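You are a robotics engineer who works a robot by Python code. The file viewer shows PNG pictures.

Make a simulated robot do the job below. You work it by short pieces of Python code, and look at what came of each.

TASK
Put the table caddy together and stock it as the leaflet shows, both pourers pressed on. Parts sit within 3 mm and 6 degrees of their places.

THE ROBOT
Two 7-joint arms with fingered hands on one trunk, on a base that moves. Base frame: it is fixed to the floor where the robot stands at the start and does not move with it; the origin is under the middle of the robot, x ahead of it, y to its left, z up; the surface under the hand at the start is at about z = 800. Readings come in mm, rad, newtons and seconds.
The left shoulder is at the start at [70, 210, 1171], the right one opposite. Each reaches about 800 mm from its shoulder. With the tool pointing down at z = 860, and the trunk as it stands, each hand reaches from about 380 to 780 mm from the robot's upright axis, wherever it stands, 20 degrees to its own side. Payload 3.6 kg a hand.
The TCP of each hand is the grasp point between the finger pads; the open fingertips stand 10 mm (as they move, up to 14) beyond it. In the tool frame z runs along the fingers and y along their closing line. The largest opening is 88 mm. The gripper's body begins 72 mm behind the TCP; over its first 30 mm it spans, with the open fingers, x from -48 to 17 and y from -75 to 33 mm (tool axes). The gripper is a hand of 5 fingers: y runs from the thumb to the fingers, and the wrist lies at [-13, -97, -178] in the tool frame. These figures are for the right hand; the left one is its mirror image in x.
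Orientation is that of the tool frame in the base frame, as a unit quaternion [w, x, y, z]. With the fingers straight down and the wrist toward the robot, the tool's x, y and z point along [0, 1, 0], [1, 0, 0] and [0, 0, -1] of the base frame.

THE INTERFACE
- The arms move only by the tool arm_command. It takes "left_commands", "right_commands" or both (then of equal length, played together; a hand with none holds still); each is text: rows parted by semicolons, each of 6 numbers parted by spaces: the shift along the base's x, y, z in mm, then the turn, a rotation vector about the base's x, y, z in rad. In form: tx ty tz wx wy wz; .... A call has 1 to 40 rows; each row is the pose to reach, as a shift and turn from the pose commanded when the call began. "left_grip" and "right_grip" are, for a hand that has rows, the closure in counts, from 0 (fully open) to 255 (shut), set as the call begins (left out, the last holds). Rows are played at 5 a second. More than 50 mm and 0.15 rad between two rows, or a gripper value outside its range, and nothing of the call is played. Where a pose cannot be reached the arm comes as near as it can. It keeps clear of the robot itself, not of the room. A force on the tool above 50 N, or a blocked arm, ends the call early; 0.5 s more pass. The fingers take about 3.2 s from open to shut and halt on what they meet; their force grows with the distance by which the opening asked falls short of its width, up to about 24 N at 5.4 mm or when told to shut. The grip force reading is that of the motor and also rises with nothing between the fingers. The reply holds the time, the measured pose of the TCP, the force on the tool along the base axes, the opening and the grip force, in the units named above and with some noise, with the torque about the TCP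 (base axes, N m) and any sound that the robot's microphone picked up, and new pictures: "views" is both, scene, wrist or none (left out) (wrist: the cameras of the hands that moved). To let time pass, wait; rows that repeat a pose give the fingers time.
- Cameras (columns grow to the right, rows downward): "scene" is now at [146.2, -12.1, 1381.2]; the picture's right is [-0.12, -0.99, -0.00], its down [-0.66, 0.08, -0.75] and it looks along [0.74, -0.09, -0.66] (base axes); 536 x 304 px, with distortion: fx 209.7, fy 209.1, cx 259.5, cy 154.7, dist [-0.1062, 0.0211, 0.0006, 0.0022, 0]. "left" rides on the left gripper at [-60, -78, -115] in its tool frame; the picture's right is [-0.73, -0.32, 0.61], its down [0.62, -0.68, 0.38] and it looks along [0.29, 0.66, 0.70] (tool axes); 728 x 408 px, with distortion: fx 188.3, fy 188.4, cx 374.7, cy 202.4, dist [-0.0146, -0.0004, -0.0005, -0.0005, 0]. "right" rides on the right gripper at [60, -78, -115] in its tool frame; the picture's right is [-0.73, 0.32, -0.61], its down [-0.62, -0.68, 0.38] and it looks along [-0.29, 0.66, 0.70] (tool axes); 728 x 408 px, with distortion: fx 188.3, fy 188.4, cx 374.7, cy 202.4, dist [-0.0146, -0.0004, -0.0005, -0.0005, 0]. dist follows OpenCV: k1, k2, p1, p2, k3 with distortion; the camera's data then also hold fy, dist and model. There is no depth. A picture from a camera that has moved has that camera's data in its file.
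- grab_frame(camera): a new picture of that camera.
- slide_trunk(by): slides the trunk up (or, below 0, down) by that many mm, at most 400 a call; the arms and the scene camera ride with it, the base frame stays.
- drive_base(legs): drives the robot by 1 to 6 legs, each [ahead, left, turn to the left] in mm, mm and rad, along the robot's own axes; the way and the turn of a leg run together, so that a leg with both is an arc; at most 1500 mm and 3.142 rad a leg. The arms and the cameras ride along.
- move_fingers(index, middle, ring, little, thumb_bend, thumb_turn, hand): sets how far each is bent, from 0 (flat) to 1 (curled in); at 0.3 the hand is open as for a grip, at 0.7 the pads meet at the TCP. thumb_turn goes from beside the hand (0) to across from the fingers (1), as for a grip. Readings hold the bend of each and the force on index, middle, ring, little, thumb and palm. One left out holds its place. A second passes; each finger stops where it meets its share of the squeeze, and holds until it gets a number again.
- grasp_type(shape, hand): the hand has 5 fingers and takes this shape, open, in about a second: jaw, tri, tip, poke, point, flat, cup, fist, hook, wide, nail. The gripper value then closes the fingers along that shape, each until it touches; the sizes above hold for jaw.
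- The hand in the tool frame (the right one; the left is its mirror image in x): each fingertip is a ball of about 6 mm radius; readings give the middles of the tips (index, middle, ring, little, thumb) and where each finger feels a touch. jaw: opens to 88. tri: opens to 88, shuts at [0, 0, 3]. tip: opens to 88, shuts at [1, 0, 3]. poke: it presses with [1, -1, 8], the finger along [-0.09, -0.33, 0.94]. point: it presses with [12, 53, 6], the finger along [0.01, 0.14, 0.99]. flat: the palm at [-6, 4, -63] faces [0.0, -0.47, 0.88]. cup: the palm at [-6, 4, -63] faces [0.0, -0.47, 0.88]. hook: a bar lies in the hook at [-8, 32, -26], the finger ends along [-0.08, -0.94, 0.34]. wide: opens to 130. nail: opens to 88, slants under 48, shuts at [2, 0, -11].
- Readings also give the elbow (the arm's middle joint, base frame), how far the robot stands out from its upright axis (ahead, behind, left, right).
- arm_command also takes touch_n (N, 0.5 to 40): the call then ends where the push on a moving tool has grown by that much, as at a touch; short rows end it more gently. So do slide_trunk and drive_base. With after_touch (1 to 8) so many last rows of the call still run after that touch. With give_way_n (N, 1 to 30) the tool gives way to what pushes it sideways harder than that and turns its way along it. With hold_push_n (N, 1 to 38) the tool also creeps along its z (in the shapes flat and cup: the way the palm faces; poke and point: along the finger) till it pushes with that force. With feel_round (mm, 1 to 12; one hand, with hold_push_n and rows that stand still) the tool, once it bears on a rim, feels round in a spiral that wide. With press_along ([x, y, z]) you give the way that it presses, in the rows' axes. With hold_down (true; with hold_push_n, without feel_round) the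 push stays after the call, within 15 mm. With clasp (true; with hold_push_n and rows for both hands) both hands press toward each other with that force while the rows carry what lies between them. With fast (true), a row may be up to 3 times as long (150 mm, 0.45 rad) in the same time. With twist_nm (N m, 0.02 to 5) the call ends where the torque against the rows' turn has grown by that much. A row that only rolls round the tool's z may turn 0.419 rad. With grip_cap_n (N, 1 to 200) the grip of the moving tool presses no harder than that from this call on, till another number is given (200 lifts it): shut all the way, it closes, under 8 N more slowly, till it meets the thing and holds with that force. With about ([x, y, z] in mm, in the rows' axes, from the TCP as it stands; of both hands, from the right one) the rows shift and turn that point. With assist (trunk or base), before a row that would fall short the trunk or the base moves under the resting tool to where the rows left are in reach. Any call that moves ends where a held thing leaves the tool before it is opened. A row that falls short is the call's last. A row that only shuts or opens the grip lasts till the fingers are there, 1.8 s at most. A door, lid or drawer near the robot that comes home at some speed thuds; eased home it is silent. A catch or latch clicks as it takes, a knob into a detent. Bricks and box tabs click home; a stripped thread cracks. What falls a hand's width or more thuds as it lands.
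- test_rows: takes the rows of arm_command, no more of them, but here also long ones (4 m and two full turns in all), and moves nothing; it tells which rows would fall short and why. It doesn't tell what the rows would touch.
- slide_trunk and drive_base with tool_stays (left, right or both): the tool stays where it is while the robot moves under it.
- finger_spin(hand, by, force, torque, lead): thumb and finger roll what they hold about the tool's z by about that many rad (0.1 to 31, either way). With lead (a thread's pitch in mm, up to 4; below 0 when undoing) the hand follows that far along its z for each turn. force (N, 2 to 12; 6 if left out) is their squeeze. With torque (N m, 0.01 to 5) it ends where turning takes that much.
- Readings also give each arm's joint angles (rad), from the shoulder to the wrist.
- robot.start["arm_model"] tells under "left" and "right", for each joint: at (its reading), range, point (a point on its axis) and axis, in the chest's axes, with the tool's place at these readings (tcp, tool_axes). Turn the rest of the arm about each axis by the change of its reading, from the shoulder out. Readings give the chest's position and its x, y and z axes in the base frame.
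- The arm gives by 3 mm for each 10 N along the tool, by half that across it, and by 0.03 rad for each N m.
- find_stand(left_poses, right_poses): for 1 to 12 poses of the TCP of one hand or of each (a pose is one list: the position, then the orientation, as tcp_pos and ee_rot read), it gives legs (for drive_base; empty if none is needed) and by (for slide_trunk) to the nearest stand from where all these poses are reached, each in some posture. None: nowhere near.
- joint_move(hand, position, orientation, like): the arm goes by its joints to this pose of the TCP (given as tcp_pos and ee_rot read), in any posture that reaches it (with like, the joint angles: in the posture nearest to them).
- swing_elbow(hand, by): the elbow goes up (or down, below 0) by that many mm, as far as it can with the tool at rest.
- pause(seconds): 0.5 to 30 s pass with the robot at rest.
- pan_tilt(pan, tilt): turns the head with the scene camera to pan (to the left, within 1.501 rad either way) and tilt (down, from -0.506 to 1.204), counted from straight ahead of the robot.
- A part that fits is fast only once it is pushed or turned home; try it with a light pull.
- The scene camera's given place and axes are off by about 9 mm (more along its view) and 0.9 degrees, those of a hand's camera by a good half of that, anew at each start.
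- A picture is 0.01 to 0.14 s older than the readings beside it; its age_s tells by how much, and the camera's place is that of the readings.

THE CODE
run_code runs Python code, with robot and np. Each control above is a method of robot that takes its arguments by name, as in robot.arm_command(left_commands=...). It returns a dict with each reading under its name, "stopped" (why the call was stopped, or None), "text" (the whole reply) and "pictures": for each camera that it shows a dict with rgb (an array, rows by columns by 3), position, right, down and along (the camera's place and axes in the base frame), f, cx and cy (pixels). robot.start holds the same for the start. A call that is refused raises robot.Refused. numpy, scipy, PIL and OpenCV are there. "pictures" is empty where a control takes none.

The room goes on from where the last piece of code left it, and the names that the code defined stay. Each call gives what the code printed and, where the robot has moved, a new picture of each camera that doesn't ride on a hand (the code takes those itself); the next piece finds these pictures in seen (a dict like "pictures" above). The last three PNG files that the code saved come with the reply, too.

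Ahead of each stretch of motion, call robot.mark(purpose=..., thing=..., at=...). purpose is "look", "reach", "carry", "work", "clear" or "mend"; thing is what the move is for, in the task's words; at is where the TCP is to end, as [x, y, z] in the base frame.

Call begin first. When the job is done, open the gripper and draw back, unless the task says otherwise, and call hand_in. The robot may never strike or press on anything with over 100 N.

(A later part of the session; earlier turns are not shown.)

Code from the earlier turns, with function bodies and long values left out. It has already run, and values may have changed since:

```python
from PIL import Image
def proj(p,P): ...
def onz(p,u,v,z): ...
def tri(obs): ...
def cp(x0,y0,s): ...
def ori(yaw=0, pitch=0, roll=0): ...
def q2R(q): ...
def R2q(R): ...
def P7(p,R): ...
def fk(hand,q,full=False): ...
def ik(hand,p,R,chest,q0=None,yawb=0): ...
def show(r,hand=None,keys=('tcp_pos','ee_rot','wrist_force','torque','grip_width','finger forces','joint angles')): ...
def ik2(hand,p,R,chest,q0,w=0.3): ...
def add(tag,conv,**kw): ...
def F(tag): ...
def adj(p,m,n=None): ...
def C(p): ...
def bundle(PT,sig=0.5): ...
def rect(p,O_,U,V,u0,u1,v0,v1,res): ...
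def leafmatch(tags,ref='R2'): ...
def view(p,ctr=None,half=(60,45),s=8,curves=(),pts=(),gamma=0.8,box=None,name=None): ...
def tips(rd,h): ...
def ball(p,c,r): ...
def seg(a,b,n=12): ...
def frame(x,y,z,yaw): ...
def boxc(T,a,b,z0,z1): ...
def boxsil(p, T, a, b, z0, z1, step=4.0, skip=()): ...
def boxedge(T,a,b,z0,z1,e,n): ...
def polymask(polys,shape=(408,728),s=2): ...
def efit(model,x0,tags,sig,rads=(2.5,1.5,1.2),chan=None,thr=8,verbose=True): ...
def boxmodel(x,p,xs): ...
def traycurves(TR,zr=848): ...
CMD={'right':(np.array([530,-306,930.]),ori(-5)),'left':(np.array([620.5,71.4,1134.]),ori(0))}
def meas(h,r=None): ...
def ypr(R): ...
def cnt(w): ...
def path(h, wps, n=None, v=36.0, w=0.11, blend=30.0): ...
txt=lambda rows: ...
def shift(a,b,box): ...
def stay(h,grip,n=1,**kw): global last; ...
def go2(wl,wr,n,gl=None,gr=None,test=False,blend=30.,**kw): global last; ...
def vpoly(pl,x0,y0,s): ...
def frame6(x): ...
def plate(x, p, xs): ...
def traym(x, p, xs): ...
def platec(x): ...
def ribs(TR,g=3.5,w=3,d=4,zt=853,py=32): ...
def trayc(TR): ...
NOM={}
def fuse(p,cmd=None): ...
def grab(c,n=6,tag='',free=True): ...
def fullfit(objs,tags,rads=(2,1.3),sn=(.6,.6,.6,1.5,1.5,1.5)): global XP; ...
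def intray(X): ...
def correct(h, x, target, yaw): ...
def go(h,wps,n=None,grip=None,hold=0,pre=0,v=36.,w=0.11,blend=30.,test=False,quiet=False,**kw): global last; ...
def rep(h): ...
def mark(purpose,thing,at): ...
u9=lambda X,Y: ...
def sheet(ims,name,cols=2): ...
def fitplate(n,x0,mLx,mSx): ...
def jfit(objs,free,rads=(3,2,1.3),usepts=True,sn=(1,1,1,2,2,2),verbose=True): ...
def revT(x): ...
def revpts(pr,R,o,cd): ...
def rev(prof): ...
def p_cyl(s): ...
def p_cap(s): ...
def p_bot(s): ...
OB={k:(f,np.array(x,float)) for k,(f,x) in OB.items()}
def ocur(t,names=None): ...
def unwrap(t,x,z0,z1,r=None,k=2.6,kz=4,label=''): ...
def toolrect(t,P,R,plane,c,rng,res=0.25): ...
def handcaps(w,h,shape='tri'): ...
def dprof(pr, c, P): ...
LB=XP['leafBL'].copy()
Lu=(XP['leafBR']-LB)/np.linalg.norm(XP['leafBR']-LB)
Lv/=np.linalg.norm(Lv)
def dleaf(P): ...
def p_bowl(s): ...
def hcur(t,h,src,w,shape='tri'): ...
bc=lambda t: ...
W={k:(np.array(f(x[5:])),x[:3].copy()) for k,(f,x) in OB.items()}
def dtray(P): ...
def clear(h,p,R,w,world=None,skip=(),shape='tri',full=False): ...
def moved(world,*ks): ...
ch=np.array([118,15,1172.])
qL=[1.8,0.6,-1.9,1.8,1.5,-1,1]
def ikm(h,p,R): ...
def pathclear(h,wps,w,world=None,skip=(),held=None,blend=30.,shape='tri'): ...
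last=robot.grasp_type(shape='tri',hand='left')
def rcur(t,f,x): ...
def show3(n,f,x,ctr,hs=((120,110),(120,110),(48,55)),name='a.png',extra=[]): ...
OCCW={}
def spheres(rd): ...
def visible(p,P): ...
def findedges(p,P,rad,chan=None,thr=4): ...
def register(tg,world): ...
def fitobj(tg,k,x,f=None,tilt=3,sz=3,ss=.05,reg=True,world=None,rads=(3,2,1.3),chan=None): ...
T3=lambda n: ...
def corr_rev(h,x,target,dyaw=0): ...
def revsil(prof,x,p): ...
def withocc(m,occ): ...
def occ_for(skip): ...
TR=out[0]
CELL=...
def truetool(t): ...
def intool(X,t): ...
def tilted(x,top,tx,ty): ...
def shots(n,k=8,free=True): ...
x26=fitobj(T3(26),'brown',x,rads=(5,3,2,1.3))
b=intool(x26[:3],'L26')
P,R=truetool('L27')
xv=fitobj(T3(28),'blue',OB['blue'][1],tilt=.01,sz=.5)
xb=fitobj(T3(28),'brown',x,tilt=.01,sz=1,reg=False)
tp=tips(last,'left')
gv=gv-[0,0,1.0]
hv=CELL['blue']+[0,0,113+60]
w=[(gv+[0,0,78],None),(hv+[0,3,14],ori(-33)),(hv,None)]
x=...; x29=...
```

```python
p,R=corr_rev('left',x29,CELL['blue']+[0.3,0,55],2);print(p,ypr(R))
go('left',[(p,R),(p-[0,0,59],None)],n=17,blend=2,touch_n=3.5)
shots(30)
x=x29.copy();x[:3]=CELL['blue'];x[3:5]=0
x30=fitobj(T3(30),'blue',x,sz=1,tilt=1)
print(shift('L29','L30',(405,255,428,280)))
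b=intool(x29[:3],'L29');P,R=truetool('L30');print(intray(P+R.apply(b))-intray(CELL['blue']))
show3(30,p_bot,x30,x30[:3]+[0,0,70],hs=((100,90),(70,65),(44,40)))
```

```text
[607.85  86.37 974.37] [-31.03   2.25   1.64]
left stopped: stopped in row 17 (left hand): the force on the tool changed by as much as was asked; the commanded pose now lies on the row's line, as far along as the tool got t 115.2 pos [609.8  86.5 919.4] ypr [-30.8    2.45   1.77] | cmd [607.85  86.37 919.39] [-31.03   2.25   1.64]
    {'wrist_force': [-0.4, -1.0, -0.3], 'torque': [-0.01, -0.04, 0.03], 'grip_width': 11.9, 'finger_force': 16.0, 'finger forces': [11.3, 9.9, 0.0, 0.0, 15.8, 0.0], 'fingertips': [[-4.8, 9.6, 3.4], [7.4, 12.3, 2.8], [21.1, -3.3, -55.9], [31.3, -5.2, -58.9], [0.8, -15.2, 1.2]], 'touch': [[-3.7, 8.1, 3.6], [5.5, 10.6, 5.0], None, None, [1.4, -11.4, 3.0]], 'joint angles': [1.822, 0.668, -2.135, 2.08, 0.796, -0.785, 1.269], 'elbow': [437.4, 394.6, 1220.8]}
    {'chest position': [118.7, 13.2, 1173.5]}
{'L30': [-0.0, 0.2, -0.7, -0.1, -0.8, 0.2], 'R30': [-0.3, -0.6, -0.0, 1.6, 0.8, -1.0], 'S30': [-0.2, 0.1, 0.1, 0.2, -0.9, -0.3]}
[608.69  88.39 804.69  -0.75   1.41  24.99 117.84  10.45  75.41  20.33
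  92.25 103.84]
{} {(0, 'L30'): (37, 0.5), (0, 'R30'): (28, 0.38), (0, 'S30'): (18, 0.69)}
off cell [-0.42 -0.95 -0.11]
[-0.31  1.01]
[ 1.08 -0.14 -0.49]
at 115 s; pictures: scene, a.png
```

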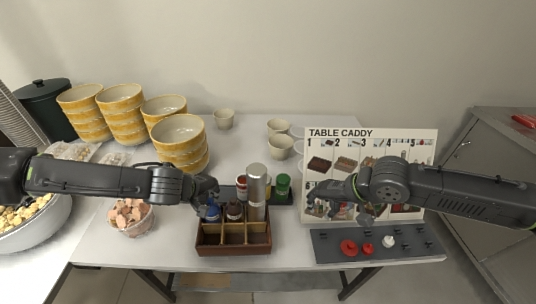

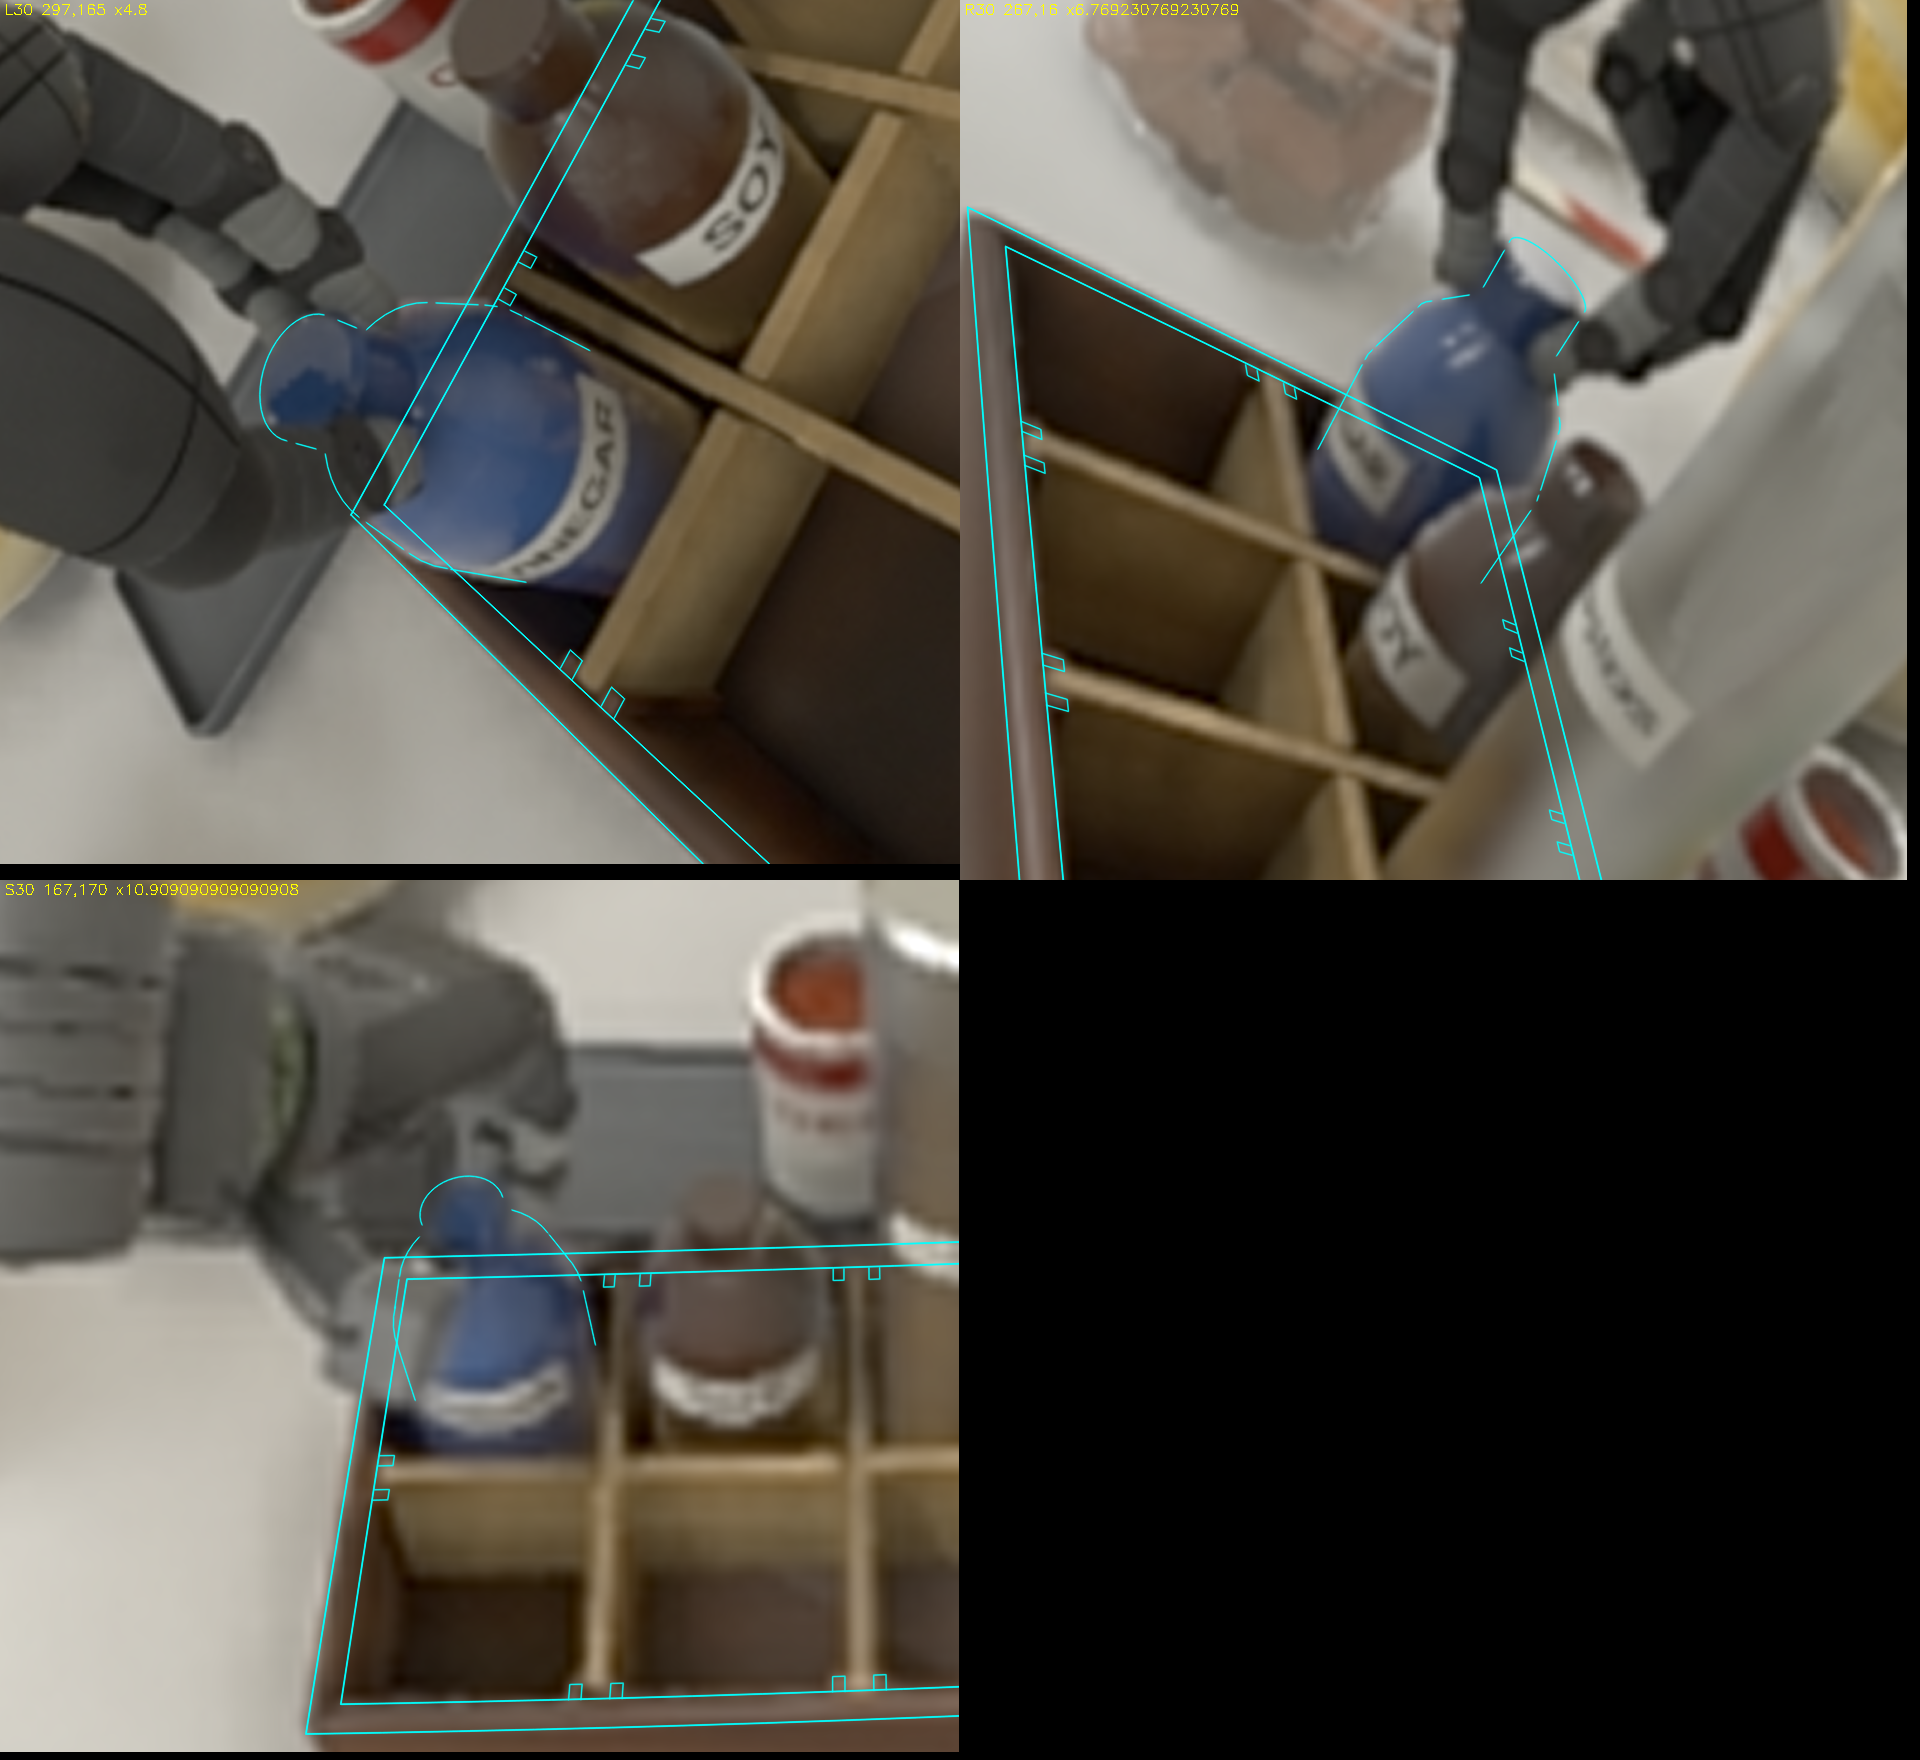

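```python
W['blue']=(W['blue'][0],CELL['blue'].copy())
def p_pour(s): return [(s[0],0),(s[0],s[2]),(s[3],s[4]),(s[5],s[1])]
def p_lid(s): return [(s[0],s[2]),(s[0],s[2]+2),(s[3],s[4]),(s[3],s[1])]
OB['white']=(p_pour,np.array([484,-417,802,0,0,17,42,20,5.5,27,3.5]))
OB['red']=(p_pour,np.array([472,-343,802,0,0,16,42,20,5.5,27,3.5]))
OB['lid']=(p_lid,np.array([483,-293,802,0,0,27,33,10,10,17.]))
OCCW.clear()
for k,ts in(('white',['R0','R1','R2','R7','R13','S7','S1']),('red',['R0','R1','R2','R3','R7','R19','S7','S1']),('lid',['R0','R1','R2','R3','R19','L0','S7','S1'])):
    f,x=OB[k]
    x,=jfit([dict(model=rev(f),x=x,sig=[5,5,2,.01,.01]+[4]*(len(x)-5),tags=ts,chan=None if k=='white' else [1,-.5,-.5])],[],rads=(6,4,2,1.3));OB[k]=(f,x);W[k]=(np.array(f(x[5:])),x[:3].copy())
ks=['white','red','lid']
sheet([view(C(t),c,hf,s,ocur(t,ks),gamma=.7) for t,c,hf,s in(('R2',[480,-345,820],(80,50),6),('R7',[480,-380,820],(120,75),4),('R3',[480,-335,820],(120,75),4),('R13',[480,-400,820],(120,75),4),('R19',[480,-300,820],(80,50),6),('S7',[480,-350,820],(40,25),12))],'a.png')
Image.fromarray(np.clip(np.hstack([rect(C('R13'),LB,Lu,Lv,320,420,120,270,0.15)[0],rect(C('R7'),LB,Lu,Lv,320,420,120,270,0.15)[0],rect(C('R13'),LB,Lu,Lv,190,290,0,150,0.15)[0]]),0,255).astype(np.uint8)).resize((1950,975)).save('b.png')
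```

```text
[ 483.39 -419.57  804.85   -0.     -0.     15.     37.98   17.07    5.5
   27.      1.93]
{} {(0, 'R0'): (47, 0.42), (0, 'R1'): (52, 0.24), (0, 'R2'): (74, 0.66), (0, 'R7'): (63, 0.72), (0, 'R13'): (64, 0.14), (0, 'S7'): (83, 0.19), (0, 'S1'): (83, 0.13)}
[ 471.68 -344.01  804.72   -0.      0.     14.73   36.33   17.21    3.86
   26.74    2.45]
{} {(0, 'R0'): (58, 0.19), (0, 'R1'): (56, 0.49), (0, 'R2'): (19, 0.54), (0, 'R3'): (78, 0.24), (0, 'R7'): (69, 0.36), (0, 'S7'): (81, 0.25), (0, 'S1'): (81, 0.23)}
[ 482.93 -293.75  801.83   -0.     -0.     24.91   32.63    9.7     9.49
   17.  ]
{} {(0, 'R0'): (60, 0.16), (0, 'R1'): (61, 0.11), (0, 'R2'): (40, 0.77), (0, 'R3'): (42, 0.67), (0, 'R19'): (37, 0.51), (0, 'L0'): (53, 0.09), (0, 'S7'): (56, 0.09), (0, 'S1'): (56, 0.04)}
at 115 s; pictures: a.png, b.png
```

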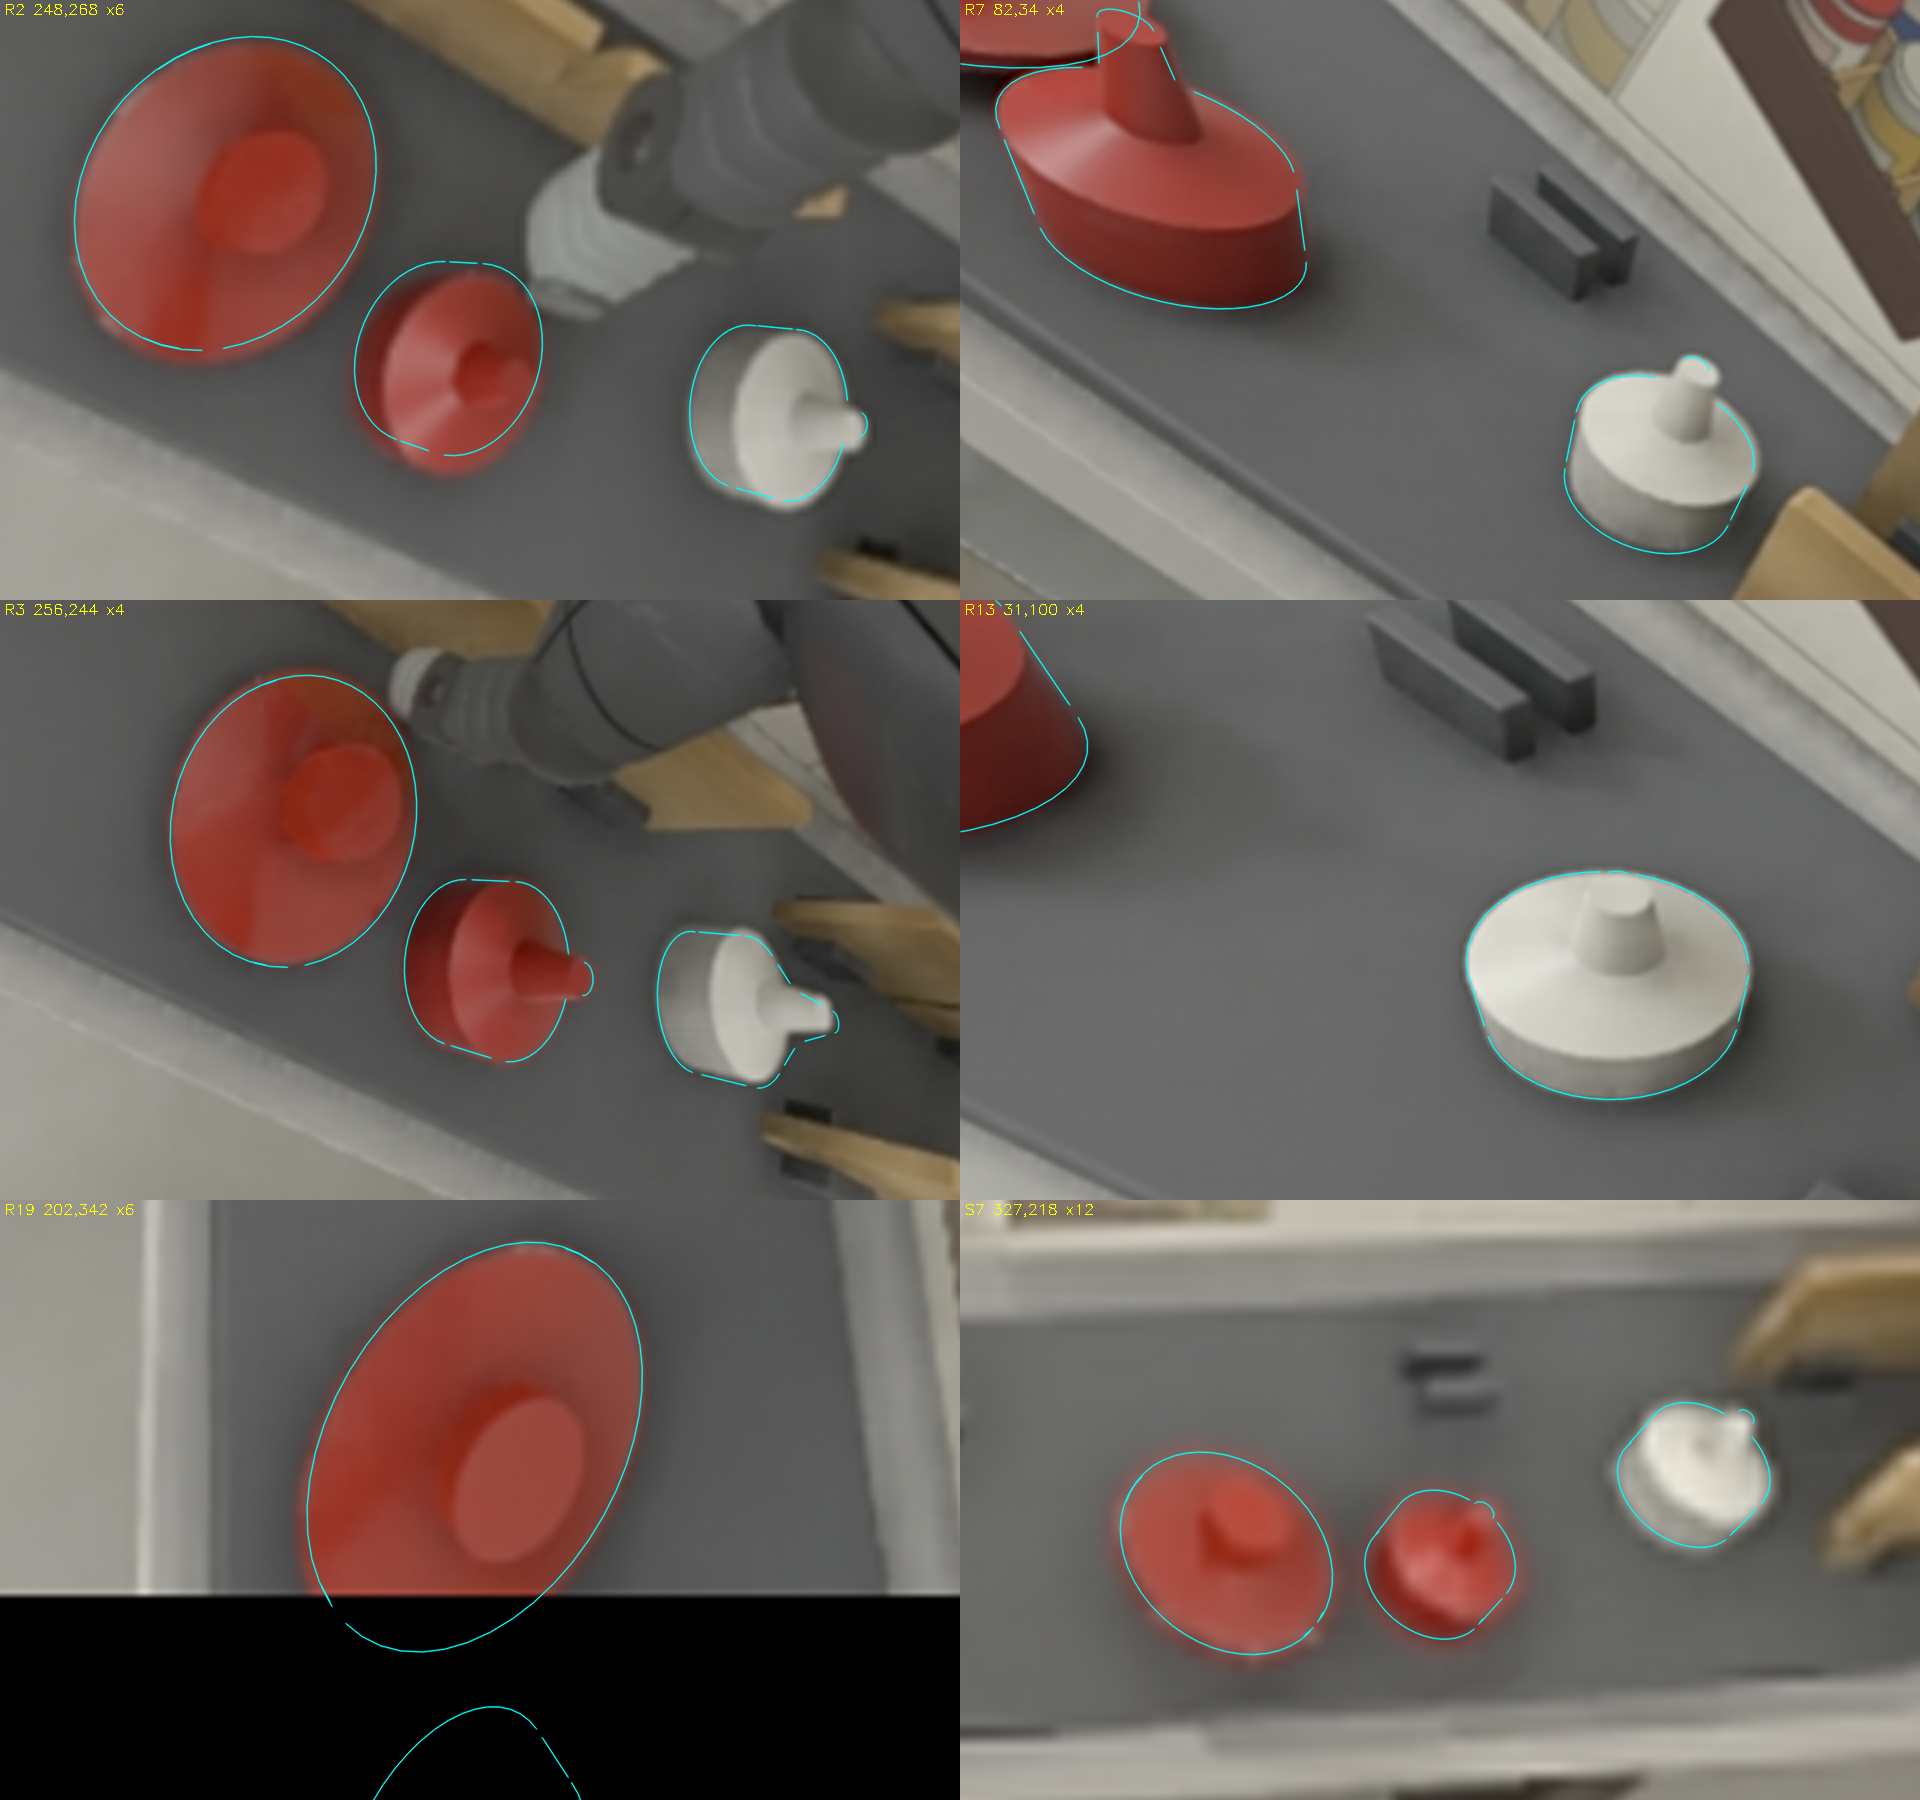

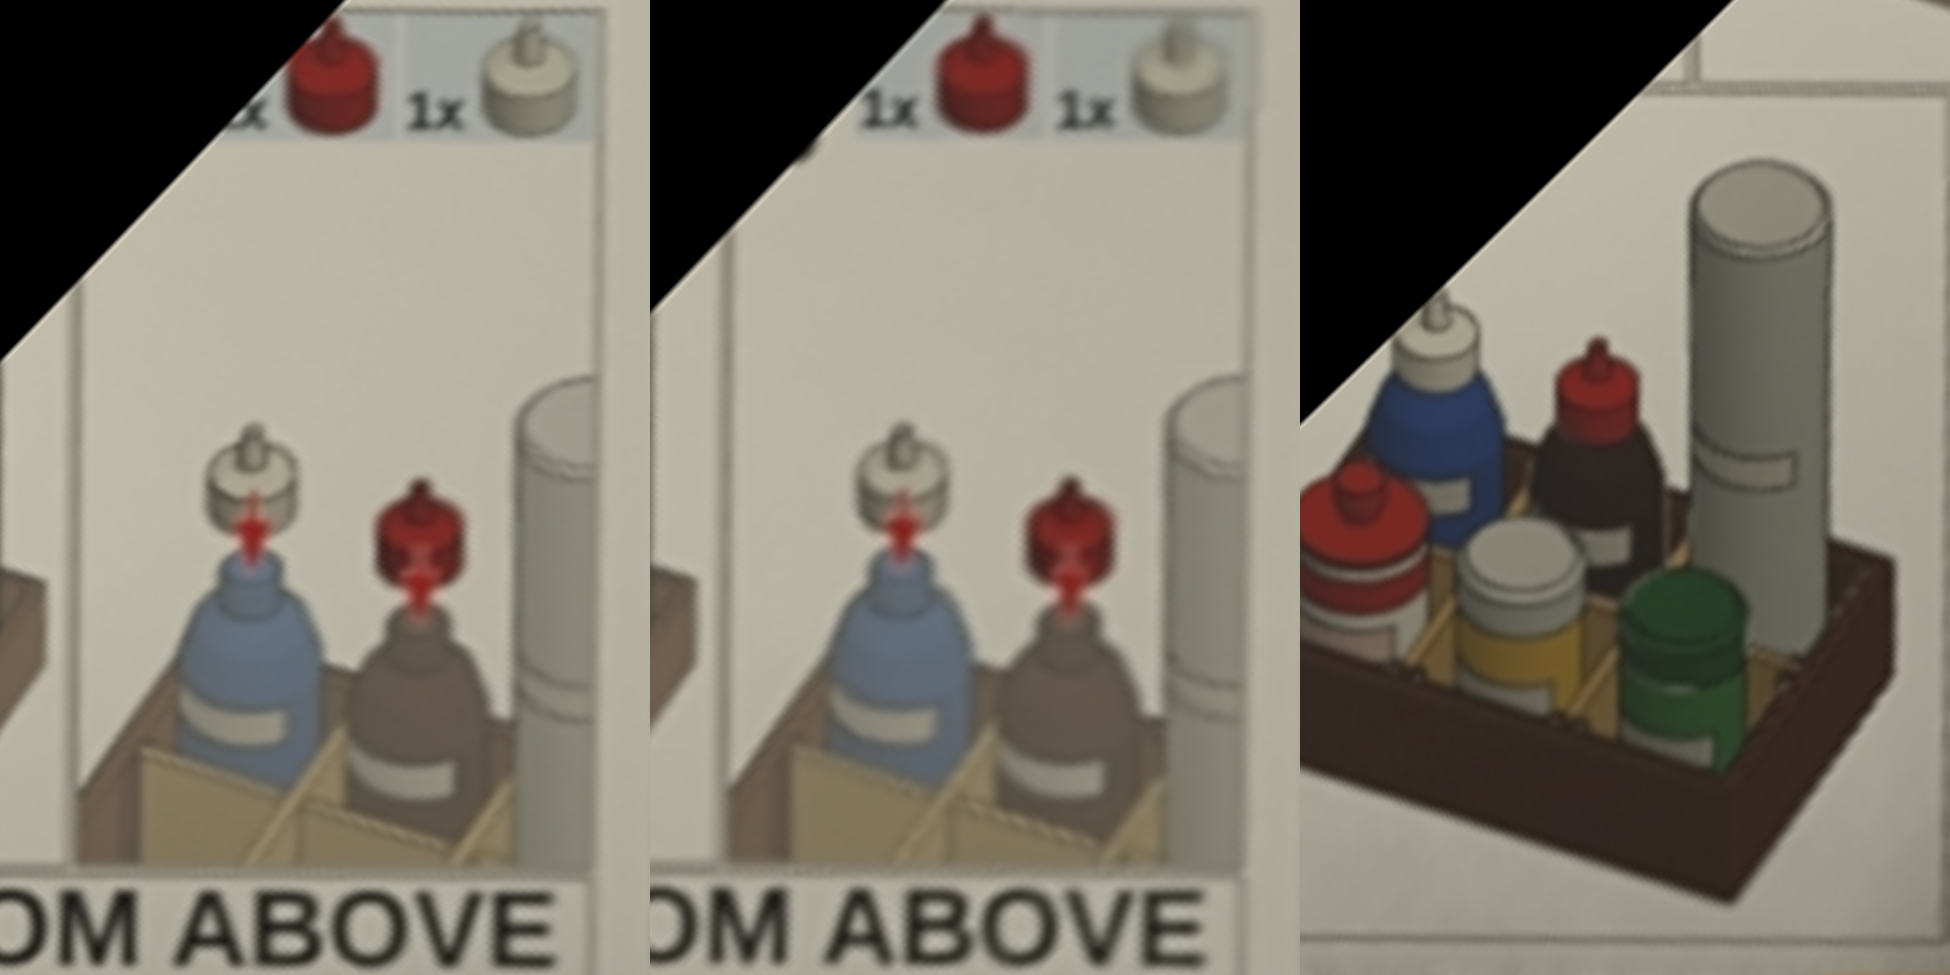

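```python
for k in('white','red'):
    OB[k][1][2]=804.6;OB[k][1][5:]=[15,36.5,17.5,4.8,24.5,3];W[k]=(np.array(p_pour(OB[k][1][5:])),OB[k][1][:3].copy())
qR=[1.8,0.2,-2.1,2.0,1.0,-1.2,2.0]
def ikm(h,p,R,q=None):
    q,e,m=ik2(h,p,R,ch,q if q is not None else (qL if h=='left' else qR),w=0.05);return float(round(e,1)),float(round(m,2))
pl=W['brown'][1]+[0,0,103.5+13.5];pk=W['red'][1]+[0,0,13.5]
for yaw in(-60,-45,-30,-15,0,15):
    for roll in(0,-10,-20,-30):
        R=ori(yaw,0,roll)
        print(yaw,roll,min(clear('right',pl+[0,0,dz],R,ww,skip=['brown']) for dz in(0,25) for ww in(24,44)),ikm('right',pl,R),ikm('right',pl+[0,0,30],R))
for yaw in(-90,-70,-50): print('left',yaw,ikm('left',pk,ori(yaw)))
```

```text
-60 0 (-0.9, 'tube') (0.0, 0.11) (0.0, 0.11)
-60 -10 (2.6, 'tube') (0.0, 0.0) (0.0, 0.0)
-60 -20 (4.8, 'tube') (11.6, 0.0) (13.6, 0.0)
-60 -30 (6.1, 'tube') (47.0, 0.0) (49.0, 0.0)
-45 0 (-7.4, 'tube') (0.0, 0.19) (0.0, 0.2)
-45 -10 (-1.0, 'tube') (0.0, 0.1) (0.0, 0.1)
-45 -20 (7.2, 'tube') (0.0, 0.0) (0.0, 0.0)
-45 -30 (12.6, 'tube') (23.8, 0.0) (25.0, 0.0)
-30 0 (-11.9, 'tube') (0.0, 0.25) (0.0, 0.26)
-30 -10 (-1.6, 'tube') (0.0, 0.18) (0.0, 0.19)
-30 -20 (6.5, 'tube') (0.0, 0.08) (0.0, 0.08)
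-30 -30 (14.3, 'tube') (1.6, 0.0) (1.3, 0.0)
-15 0 (-9.4, 'tube') (0.0, 0.3) (0.0, 0.3)
-15 -10 (0.6, 'tube') (0.0, 0.25) (0.0, 0.26)
-15 -20 (8.3, 'tube') (0.0, 0.17) (0.0, 0.18)
-15 -30 (16.8, 'tube') (0.0, 0.05) (0.0, 0.07)
0 0 (-7.8, 'tube') (0.0, 0.3) (0.0, 0.3)
0 -10 (5.5, 'tube') (0.0, 0.3) (0.0, 0.3)
0 -20 (12.5, 'tube') (0.0, 0.24) (0.0, 0.26)
0 -30 (20.4, 'tube') (0.0, 0.14) (0.0, 0.16)
15 0 (-10.4, 'tube') (0.0, 0.43) (0.0, 0.37)
15 -10 (4.7, 'tube') (0.0, 0.31) (0.0, 0.3)
15 -20 (16.7, 'tube') (0.0, 0.29) (0.0, 0.3)
15 -30 (24.4, 'tube') (0.0, 0.22) (0.0, 0.24)
left -90 (37.4, 0.0)
left -70 (34.0, 0.0)
left -50 (42.3, 0.0)
at 115 s; pictures: none, as the robot has not moved
```

```python
for yaw in(10,20,30,40):
    for roll in(-14,-18,-22):
        R=ori(yaw,0,roll)
        print(yaw,roll,min(clear('right',pl+[0,0,dz],R,ww,skip=['brown']) for dz in(0,25) for ww in(24,44)),ikm('right',pl,R),clear('right',pk,R,46,full=True),ikm('right',pk,R,last['right_joint angles']))
def camat(h,p,R):
    q=dict(F('L5' if h=='left' else 'R5'));q['position']=np.array(p)+R.apply(NOM[h][0]);q['right'],q['down'],q['along']=(R*NOM[h][1]).as_matrix().T;return q
for p,y in(([690,200,905],-60),([680,190,900],-75),([660,200,890],-80)):
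    c=camat('left',p,ori(y));print(p,y,c['position'],proj(c,[pl,pl+[4,64,0],pl+[0,0,50]]).round().tolist(),clear('left',p,ori(y),38,full=True),ikm('left',p,ori(y)))
print(tri([(C('S7'),132,212),(C('L13'),1063/2.5,825/2.5)]))
```

```text
10 -14 (11.3, 'tube') (0.0, 0.3) {'red': 8.0, 'lid': 11.6, 'table': 6.5} (0.0, 0.19)
10 -18 (14.3, 'tube') (0.0, 0.29) {'red': 8.0, 'lid': 11.9, 'table': 6.1} (0.0, 0.17)
10 -22 (17.2, 'tube') (0.0, 0.26) {'red': 8.0, 'lid': 12.3, 'table': 5.7} (0.0, 0.15)
20 -14 (9.7, 'tube') (0.0, 0.32) {'red': 8.0, 'lid': 6.4, 'table': 6.5} (0.0, 0.22)
20 -18 (15.7, 'tube') (0.0, 0.3) {'red': 8.0, 'lid': 6.8, 'table': 6.1} (0.0, 0.19)
20 -22 (18.8, 'tube') (0.0, 0.3) {'red': 8.0, 'lid': 6.7, 'table': 5.7} (0.0, 0.17)
30 -14 (6.1, 'tube') (0.0, 0.39) {'red': 8.0, 'lid': 1.5, 'table': 6.5} (0.0, 0.26)
30 -18 (12.7, 'tube') (0.0, 0.36) {'red': 8.0, 'lid': 1.8, 'table': 6.1} (0.0, 0.23)
30 -22 (19.0, 'tube') (0.0, 0.33) {'red': 8.0, 'lid': 2.1, 'table': 5.7} (0.0, 0.21)
40 -14 (0.8, 'tube') (0.0, 0.32) {'red': 8.0, 'lid': -3.0, 'table': 6.5} (0.0, 0.31)
40 -18 (7.7, 'tube') (0.0, 0.33) {'red': 8.0, 'lid': -2.7, 'table': 6.1} (0.0, 0.28)
40 -22 (14.4, 'tube') (0.0, 0.33) {'red': 8.0, 'lid': -2.4, 'table': 5.7} (0.0, 0.25)
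[690, 200, 905] -60 [ 598.79  237.98 1020.  ] [[456.0, 28.0], [459.0, 74.0], [433.0, -45.0]] {} (0.0, 0.56)
[680, 190, 900] -75 [ 601.73  250.3  1015.  ] [[399.0, 60.0], [409.0, 93.0], [368.0, 7.0]] {} (0.0, 0.54)
[660, 200, 890] -80 [ 587.28  266.89 1005.  ] [[365.0, 71.0], [373.0, 99.0], [331.0, 25.0]] {} (0.0, 0.56)
(array([631.24, 343.04, 850.95]), [array([-1.9,  1.8]), array([-3.4, -5.8])])
at 115 s; pictures: none, as the robot has not moved
```

```python
Rr=ori(12,0,-18)
pk=W['red'][1]+[0,0,10.3]-Rr.apply([0,0,3]);print(pk)
wl=[(CMD['left'][0]+[0,0,48],None),([660,190,955],ori(-70)),([675,215,915],ori(-80))]
wr=[(pk+[0,0,65],Rr),(pk,None)]
print(pathclear('left',wl,38),pathclear('right',wr,46));go2(wl,wr,14,test=True)
mark('clear','vinegar bottle',[675,215,915])
stay('left',cnt(38))
mark('reach','red pourer',pk)
go2(wl,wr,14,gr=cnt(46))
shots(31)
register(['L31','S31'],W)
x=OB['blue'][1].copy();x[:3]=CELL['blue'];xv=fitobj(['L31','S31'],'blue',x,tilt=.01,sz=.5,reg=False)
x=OB['brown'][1].copy();x[:3]=CELL['brown'];xb=fitobj(['L31','S31','L30','R30','L29'],'brown',x,tilt=.01,sz=.5,reg=False)
xr=fitobj(['R31'],'red',OB['red'][1],tilt=.01,sz=.3,reg=False);print(intool(xr[:3]+[0,0,10.3],'R31'),F('R31')['alts'])
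tp=tips(last,'right')
sheet([view(C('R31'),pk,(80,70),6,rcur('R31',p_pour,xr)+[ball(C('R31'),c,6) for c in tp[[0,1,4]]],gamma=.7)]+[view(C(t),[607,57,890],hf,s,rcur(t,p_bot,xv)+rcur(t,p_bot,xb)+trayc(TR),gamma=.7) for t,hf,s in(('L31',(120,105),4),('S31',(48,42),10))],'a.png')
```

```text
[ 471.49 -343.1   817.75]
{'blue': 8.3, 'brown': 27.2} {'red': 8.0, 'lid': 10.0, 'table': 5.7}
every row is in reach
left fingertips at the last pose, as now bent (base frame): [[671.0, 204.0, 911.0], [685.0, 204.0, 912.0], [695.0, 223.0, 970.0], [705.0, 226.0, 974.0], [674.0, 230.0, 913.0]]
right fingertips at the last pose, as now bent (base frame): [[488.0, -334.0, 812.0], [491.0, -348.0, 817.0], [467.0, -350.0, 868.0], [467.0, -357.0, 876.0], [453.0, -348.0, 815.0]]
left stopped: None t 116.8 pos [607.8  86.  919.9] ypr [-30.8    2.45   1.77] | cmd [607.85  86.37 919.39] [-31.03   2.25   1.64]
    {'wrist_force': [0.3, 0.2, 1.0], 'mean force': [0.23, -0.07, -0.13], 'torque': [0.01, 0.0, 0.0], 'grip_width': 38.0, 'finger_force': 0.0, 'finger forces': [0.0, 0.0, 0.0, 0.0, 0.1, 0.0], 'fingertips': [[-7.1, 24.8, 3.2], [7.2, 25.1, 3.3], [21.0, -5.8, -47.6], [30.1, -6.5, -53.7], [-0.3, -25.9, 3.6]], 'joint angles': [1.82, 0.67, -2.135, 2.082, 0.794, -0.785, 1.269], 'elbow': [435.9, 394.7, 1223.9]}
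    {'chest position': [118.4, 13.2, 1173.6]}
left stopped: None t 120.3 pos [676.  215.8 914.9] ypr [-79.56   0.25   0.21] | cmd [675. 215. 915.] [-80.  -0.   0.]
    {'wrist_force': [0.2, -0.4, -0.5], 'torque': [0.0, 0.0, 0.0], 'grip_width': 37.8, 'finger_force': 0.0, 'finger forces': [0.0, 0.0, 0.0, 0.0, 0.0, 0.0], 'fingertips': [[-7.1, 24.8, 3.2], [7.2, 25.1, 3.3], [21.0, -5.8, -47.6], [31.2, -7.2, -51.9], [-0.3, -25.9, 3.6]], 'joint angles': [1.555, 0.841, -1.806, 1.388, 2.194, -0.946, -1.105], 'elbow': [410.2, 435.5, 1161.6]}
    {'chest position': [116.9, 14.5, 1172.9]}
right stopped: None t 120.3 pos [ 471.7 -342.2  820.4] ypr [ 12.3    0.35 -18.04] | cmd [ 471.49 -343.1   817.75] [ 12.  -0. -18.]
    {'wrist_force': [1.2, -1.8, 8.0], 'torque': [0.1, -0.21, -0.06], 'grip_width': 45.1, 'finger_force': 0.1, 'finger forces': [8.0, 0.1, 0.0, 0.0, 0.0, 0.0], 'fingertips': [[6.5, 29.0, 3.0], [-8.2, 28.6, 3.0], [-21.0, -6.2, -46.8], [-30.1, -7.1, -51.8], [0.0, -29.6, 2.1]], 'touch': [[9.2, 29.7, 8.8], None, None, None, None], 'joint angles': [1.431, 1.585, -2.22, 2.351, 0.091, -0.885, 1.134], 'elbow': [200.3, -502.4, 1154.5]}
    {'chest position': [116.9, 14.5, 1172.9]}
{'L31': [-0.9, -0.3, -1.5, -2.0, 0.9, 1.7], 'S31': [-0.2, -0.2, 0.1, -0.2, -0.4, 0.4]}
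[610.52  89.51 806.12  -0.     0.    24.98 117.84  10.47  75.42  20.34
  92.26 103.84]
{} {(0, 'L31'): (64, 0.31), (0, 'S31'): (61, 0.23)}
off cell [1.33 0.28 1.32]
[606.01  24.72 806.03  -0.    -0.    25.01 117.6   10.32  73.78  20.41
  91.69 102.98]
{} {(0, 'L31'): (53, 0.21), (0, 'S31'): (62, 0.45), (0, 'L30'): (68, 0.41), (0, 'R30'): (45, 0.45), (0, 'L29'): (62, 0.3)}
off cell [ 0.71 -0.97  1.23]
[ 472.25 -346.33  804.51   -0.      0.     14.99   36.5    17.49    4.8
   24.5     3.  ]
{} {(0, 'R31'): (43, 0.24)}
[-2.19  0.17  5.43] [array([ 470.61, -342.77,  819.72]), array([ 471.7, -342.2,  820.4]), array([ 471.49, -343.1 ,  817.75])]
at 120 s; pictures: scene, a.png
```

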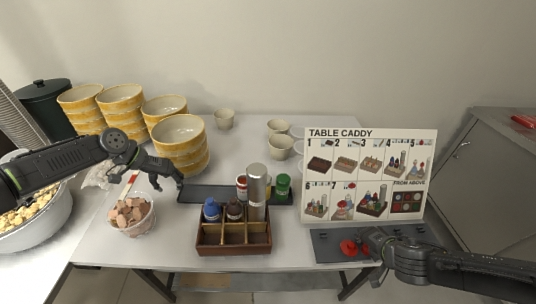

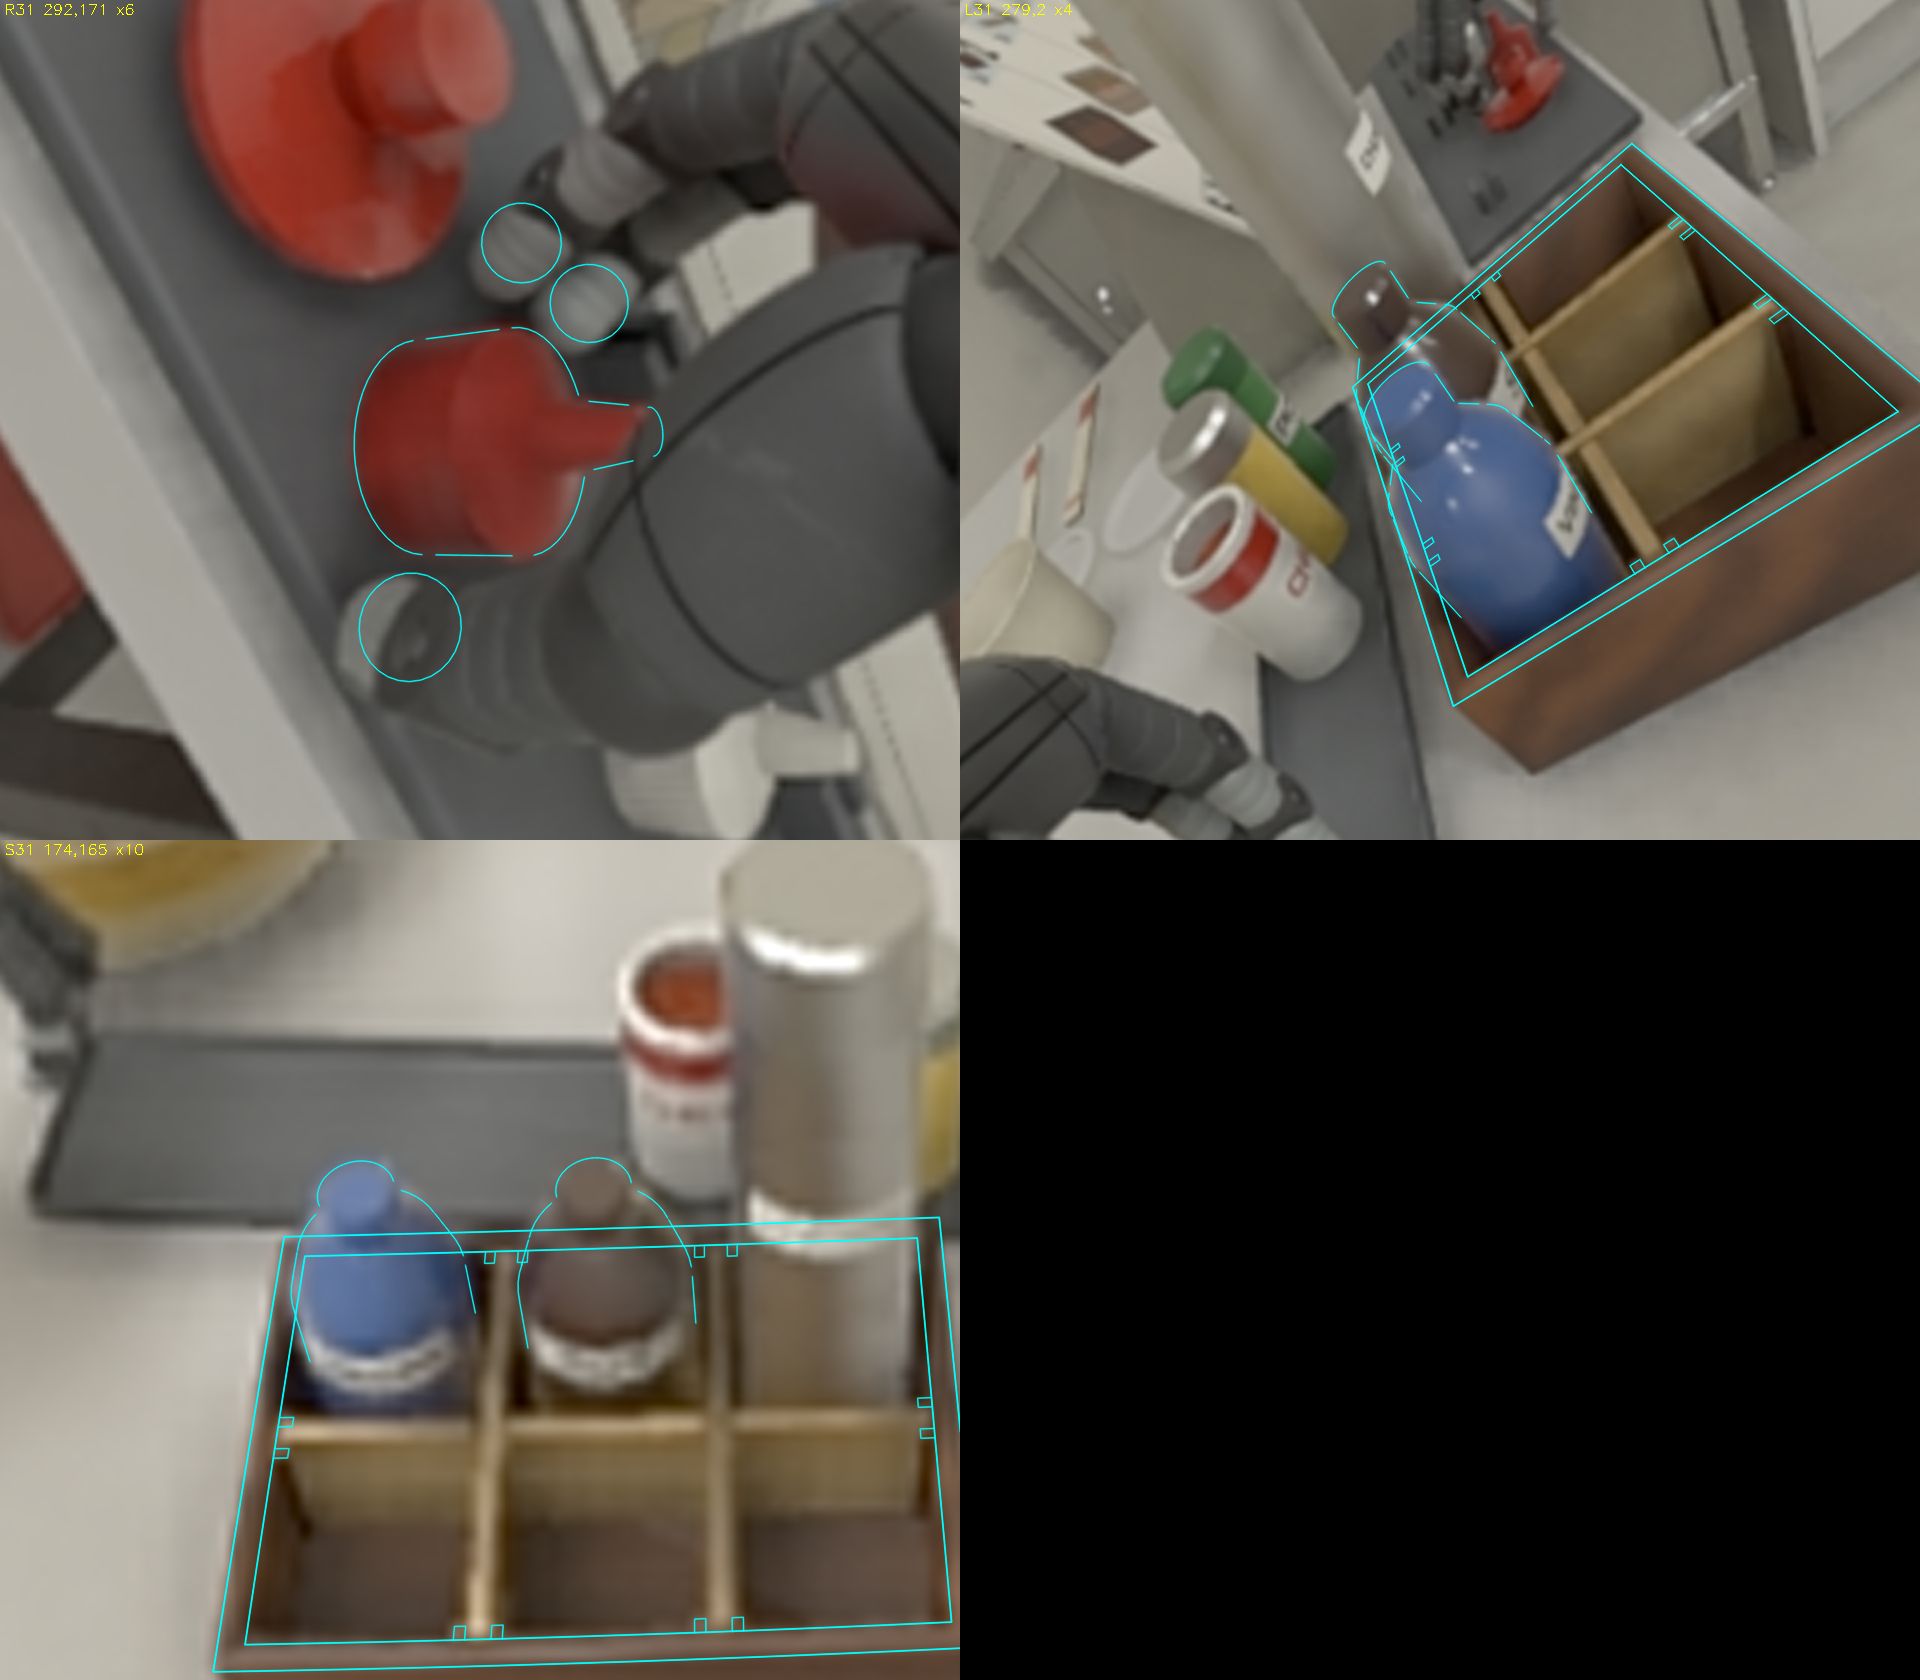

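```python
print(last['text'])
sheet([view(C('R31'),xr[:3]+[0,0,12],(110,90),5,rcur('R31',p_pour,xr),gamma=.7),view(C('S31'),xr[:3]+[0,0,12],(55,45),10,rcur('S31',p_pour,xr),gamma=.7)],'a.png')
```

```text
time: 120.3
left_tcp_pos: [676.0, 215.8, 914.9]
left_ee_rot: [0.002, 0.996, 0.091, 0.002]
left_wrist_force: [0.2, -0.4, -0.5]
left_torque: [0.0, 0.0, 0.0]
left_grip_width: 37.8
left_finger_force: 0.0
left_shape: tri
left_bend: [0.53, 0.53, 0.95, 0.96, 0.53, 1.0]
left_finger forces: [0.0, 0.0, 0.0, 0.0, 0.0, 0.0]
left_fingertips: [[-7.1, 24.8, 3.2], [7.2, 25.1, 3.3], [21.0, -5.8, -47.6], [31.2, -7.2, -51.9], [-0.3, -25.9, 3.6]]
left_joint angles: [1.555, 0.841, -1.806, 1.388, 2.194, -0.946, -1.105]
left_elbow: [410.2, 435.5, 1161.6]
right_tcp_pos: [471.7, -342.2, 820.4]
right_ee_rot: [0.124, 0.62, 0.769, -0.096]
right_wrist_force: [1.2, -1.8, 8.0]
right_torque: [0.1, -0.21, -0.06]
right_grip_width: 45.1
right_finger_force: 0.1
right_shape: tri
right_bend: [0.5, 0.49, 0.95, 0.96, 0.5, 1.0]
right_finger forces: [8.0, 0.1, 0.0, 0.0, 0.0, 0.0]
right_fingertips: [[6.5, 29.0, 3.0], [-8.2, 28.6, 3.0], [-21.0, -6.2, -46.8], [-30.1, -7.1, -51.8], [0.0, -29.6, 2.1]]
right_touch: [[9.2, 29.7, 8.8], -, -, -, -]
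right_joint angles: [1.431, 1.585, -2.22, 2.351, 0.091, -0.885, 1.134]
right_elbow: [200.3, -502.4, 1154.5]
left joints allow a turn about the tool's z of: [0.698, -0.524]
right joints allow a turn about the tool's z of: [0.524, -3.142]
trunk travel left (down, up): [-709.0, 231.0]
robot x, y, heading: [114.0, 13.6, -0.0]
stands out: [615.0, 267.0, 490.0, 584.0]
chest position: [116.9, 14.5, 1172.9]
chest axes: [[1.0, 0.0, -0.0016], [0.0, 1.0, 0.0], [0.0016, 0.0, 1.0]]
head pan, tilt: [-0.117, 0.721]
scaled a.png 0.9090909090909091
at 120 s; pictures: a.png
```

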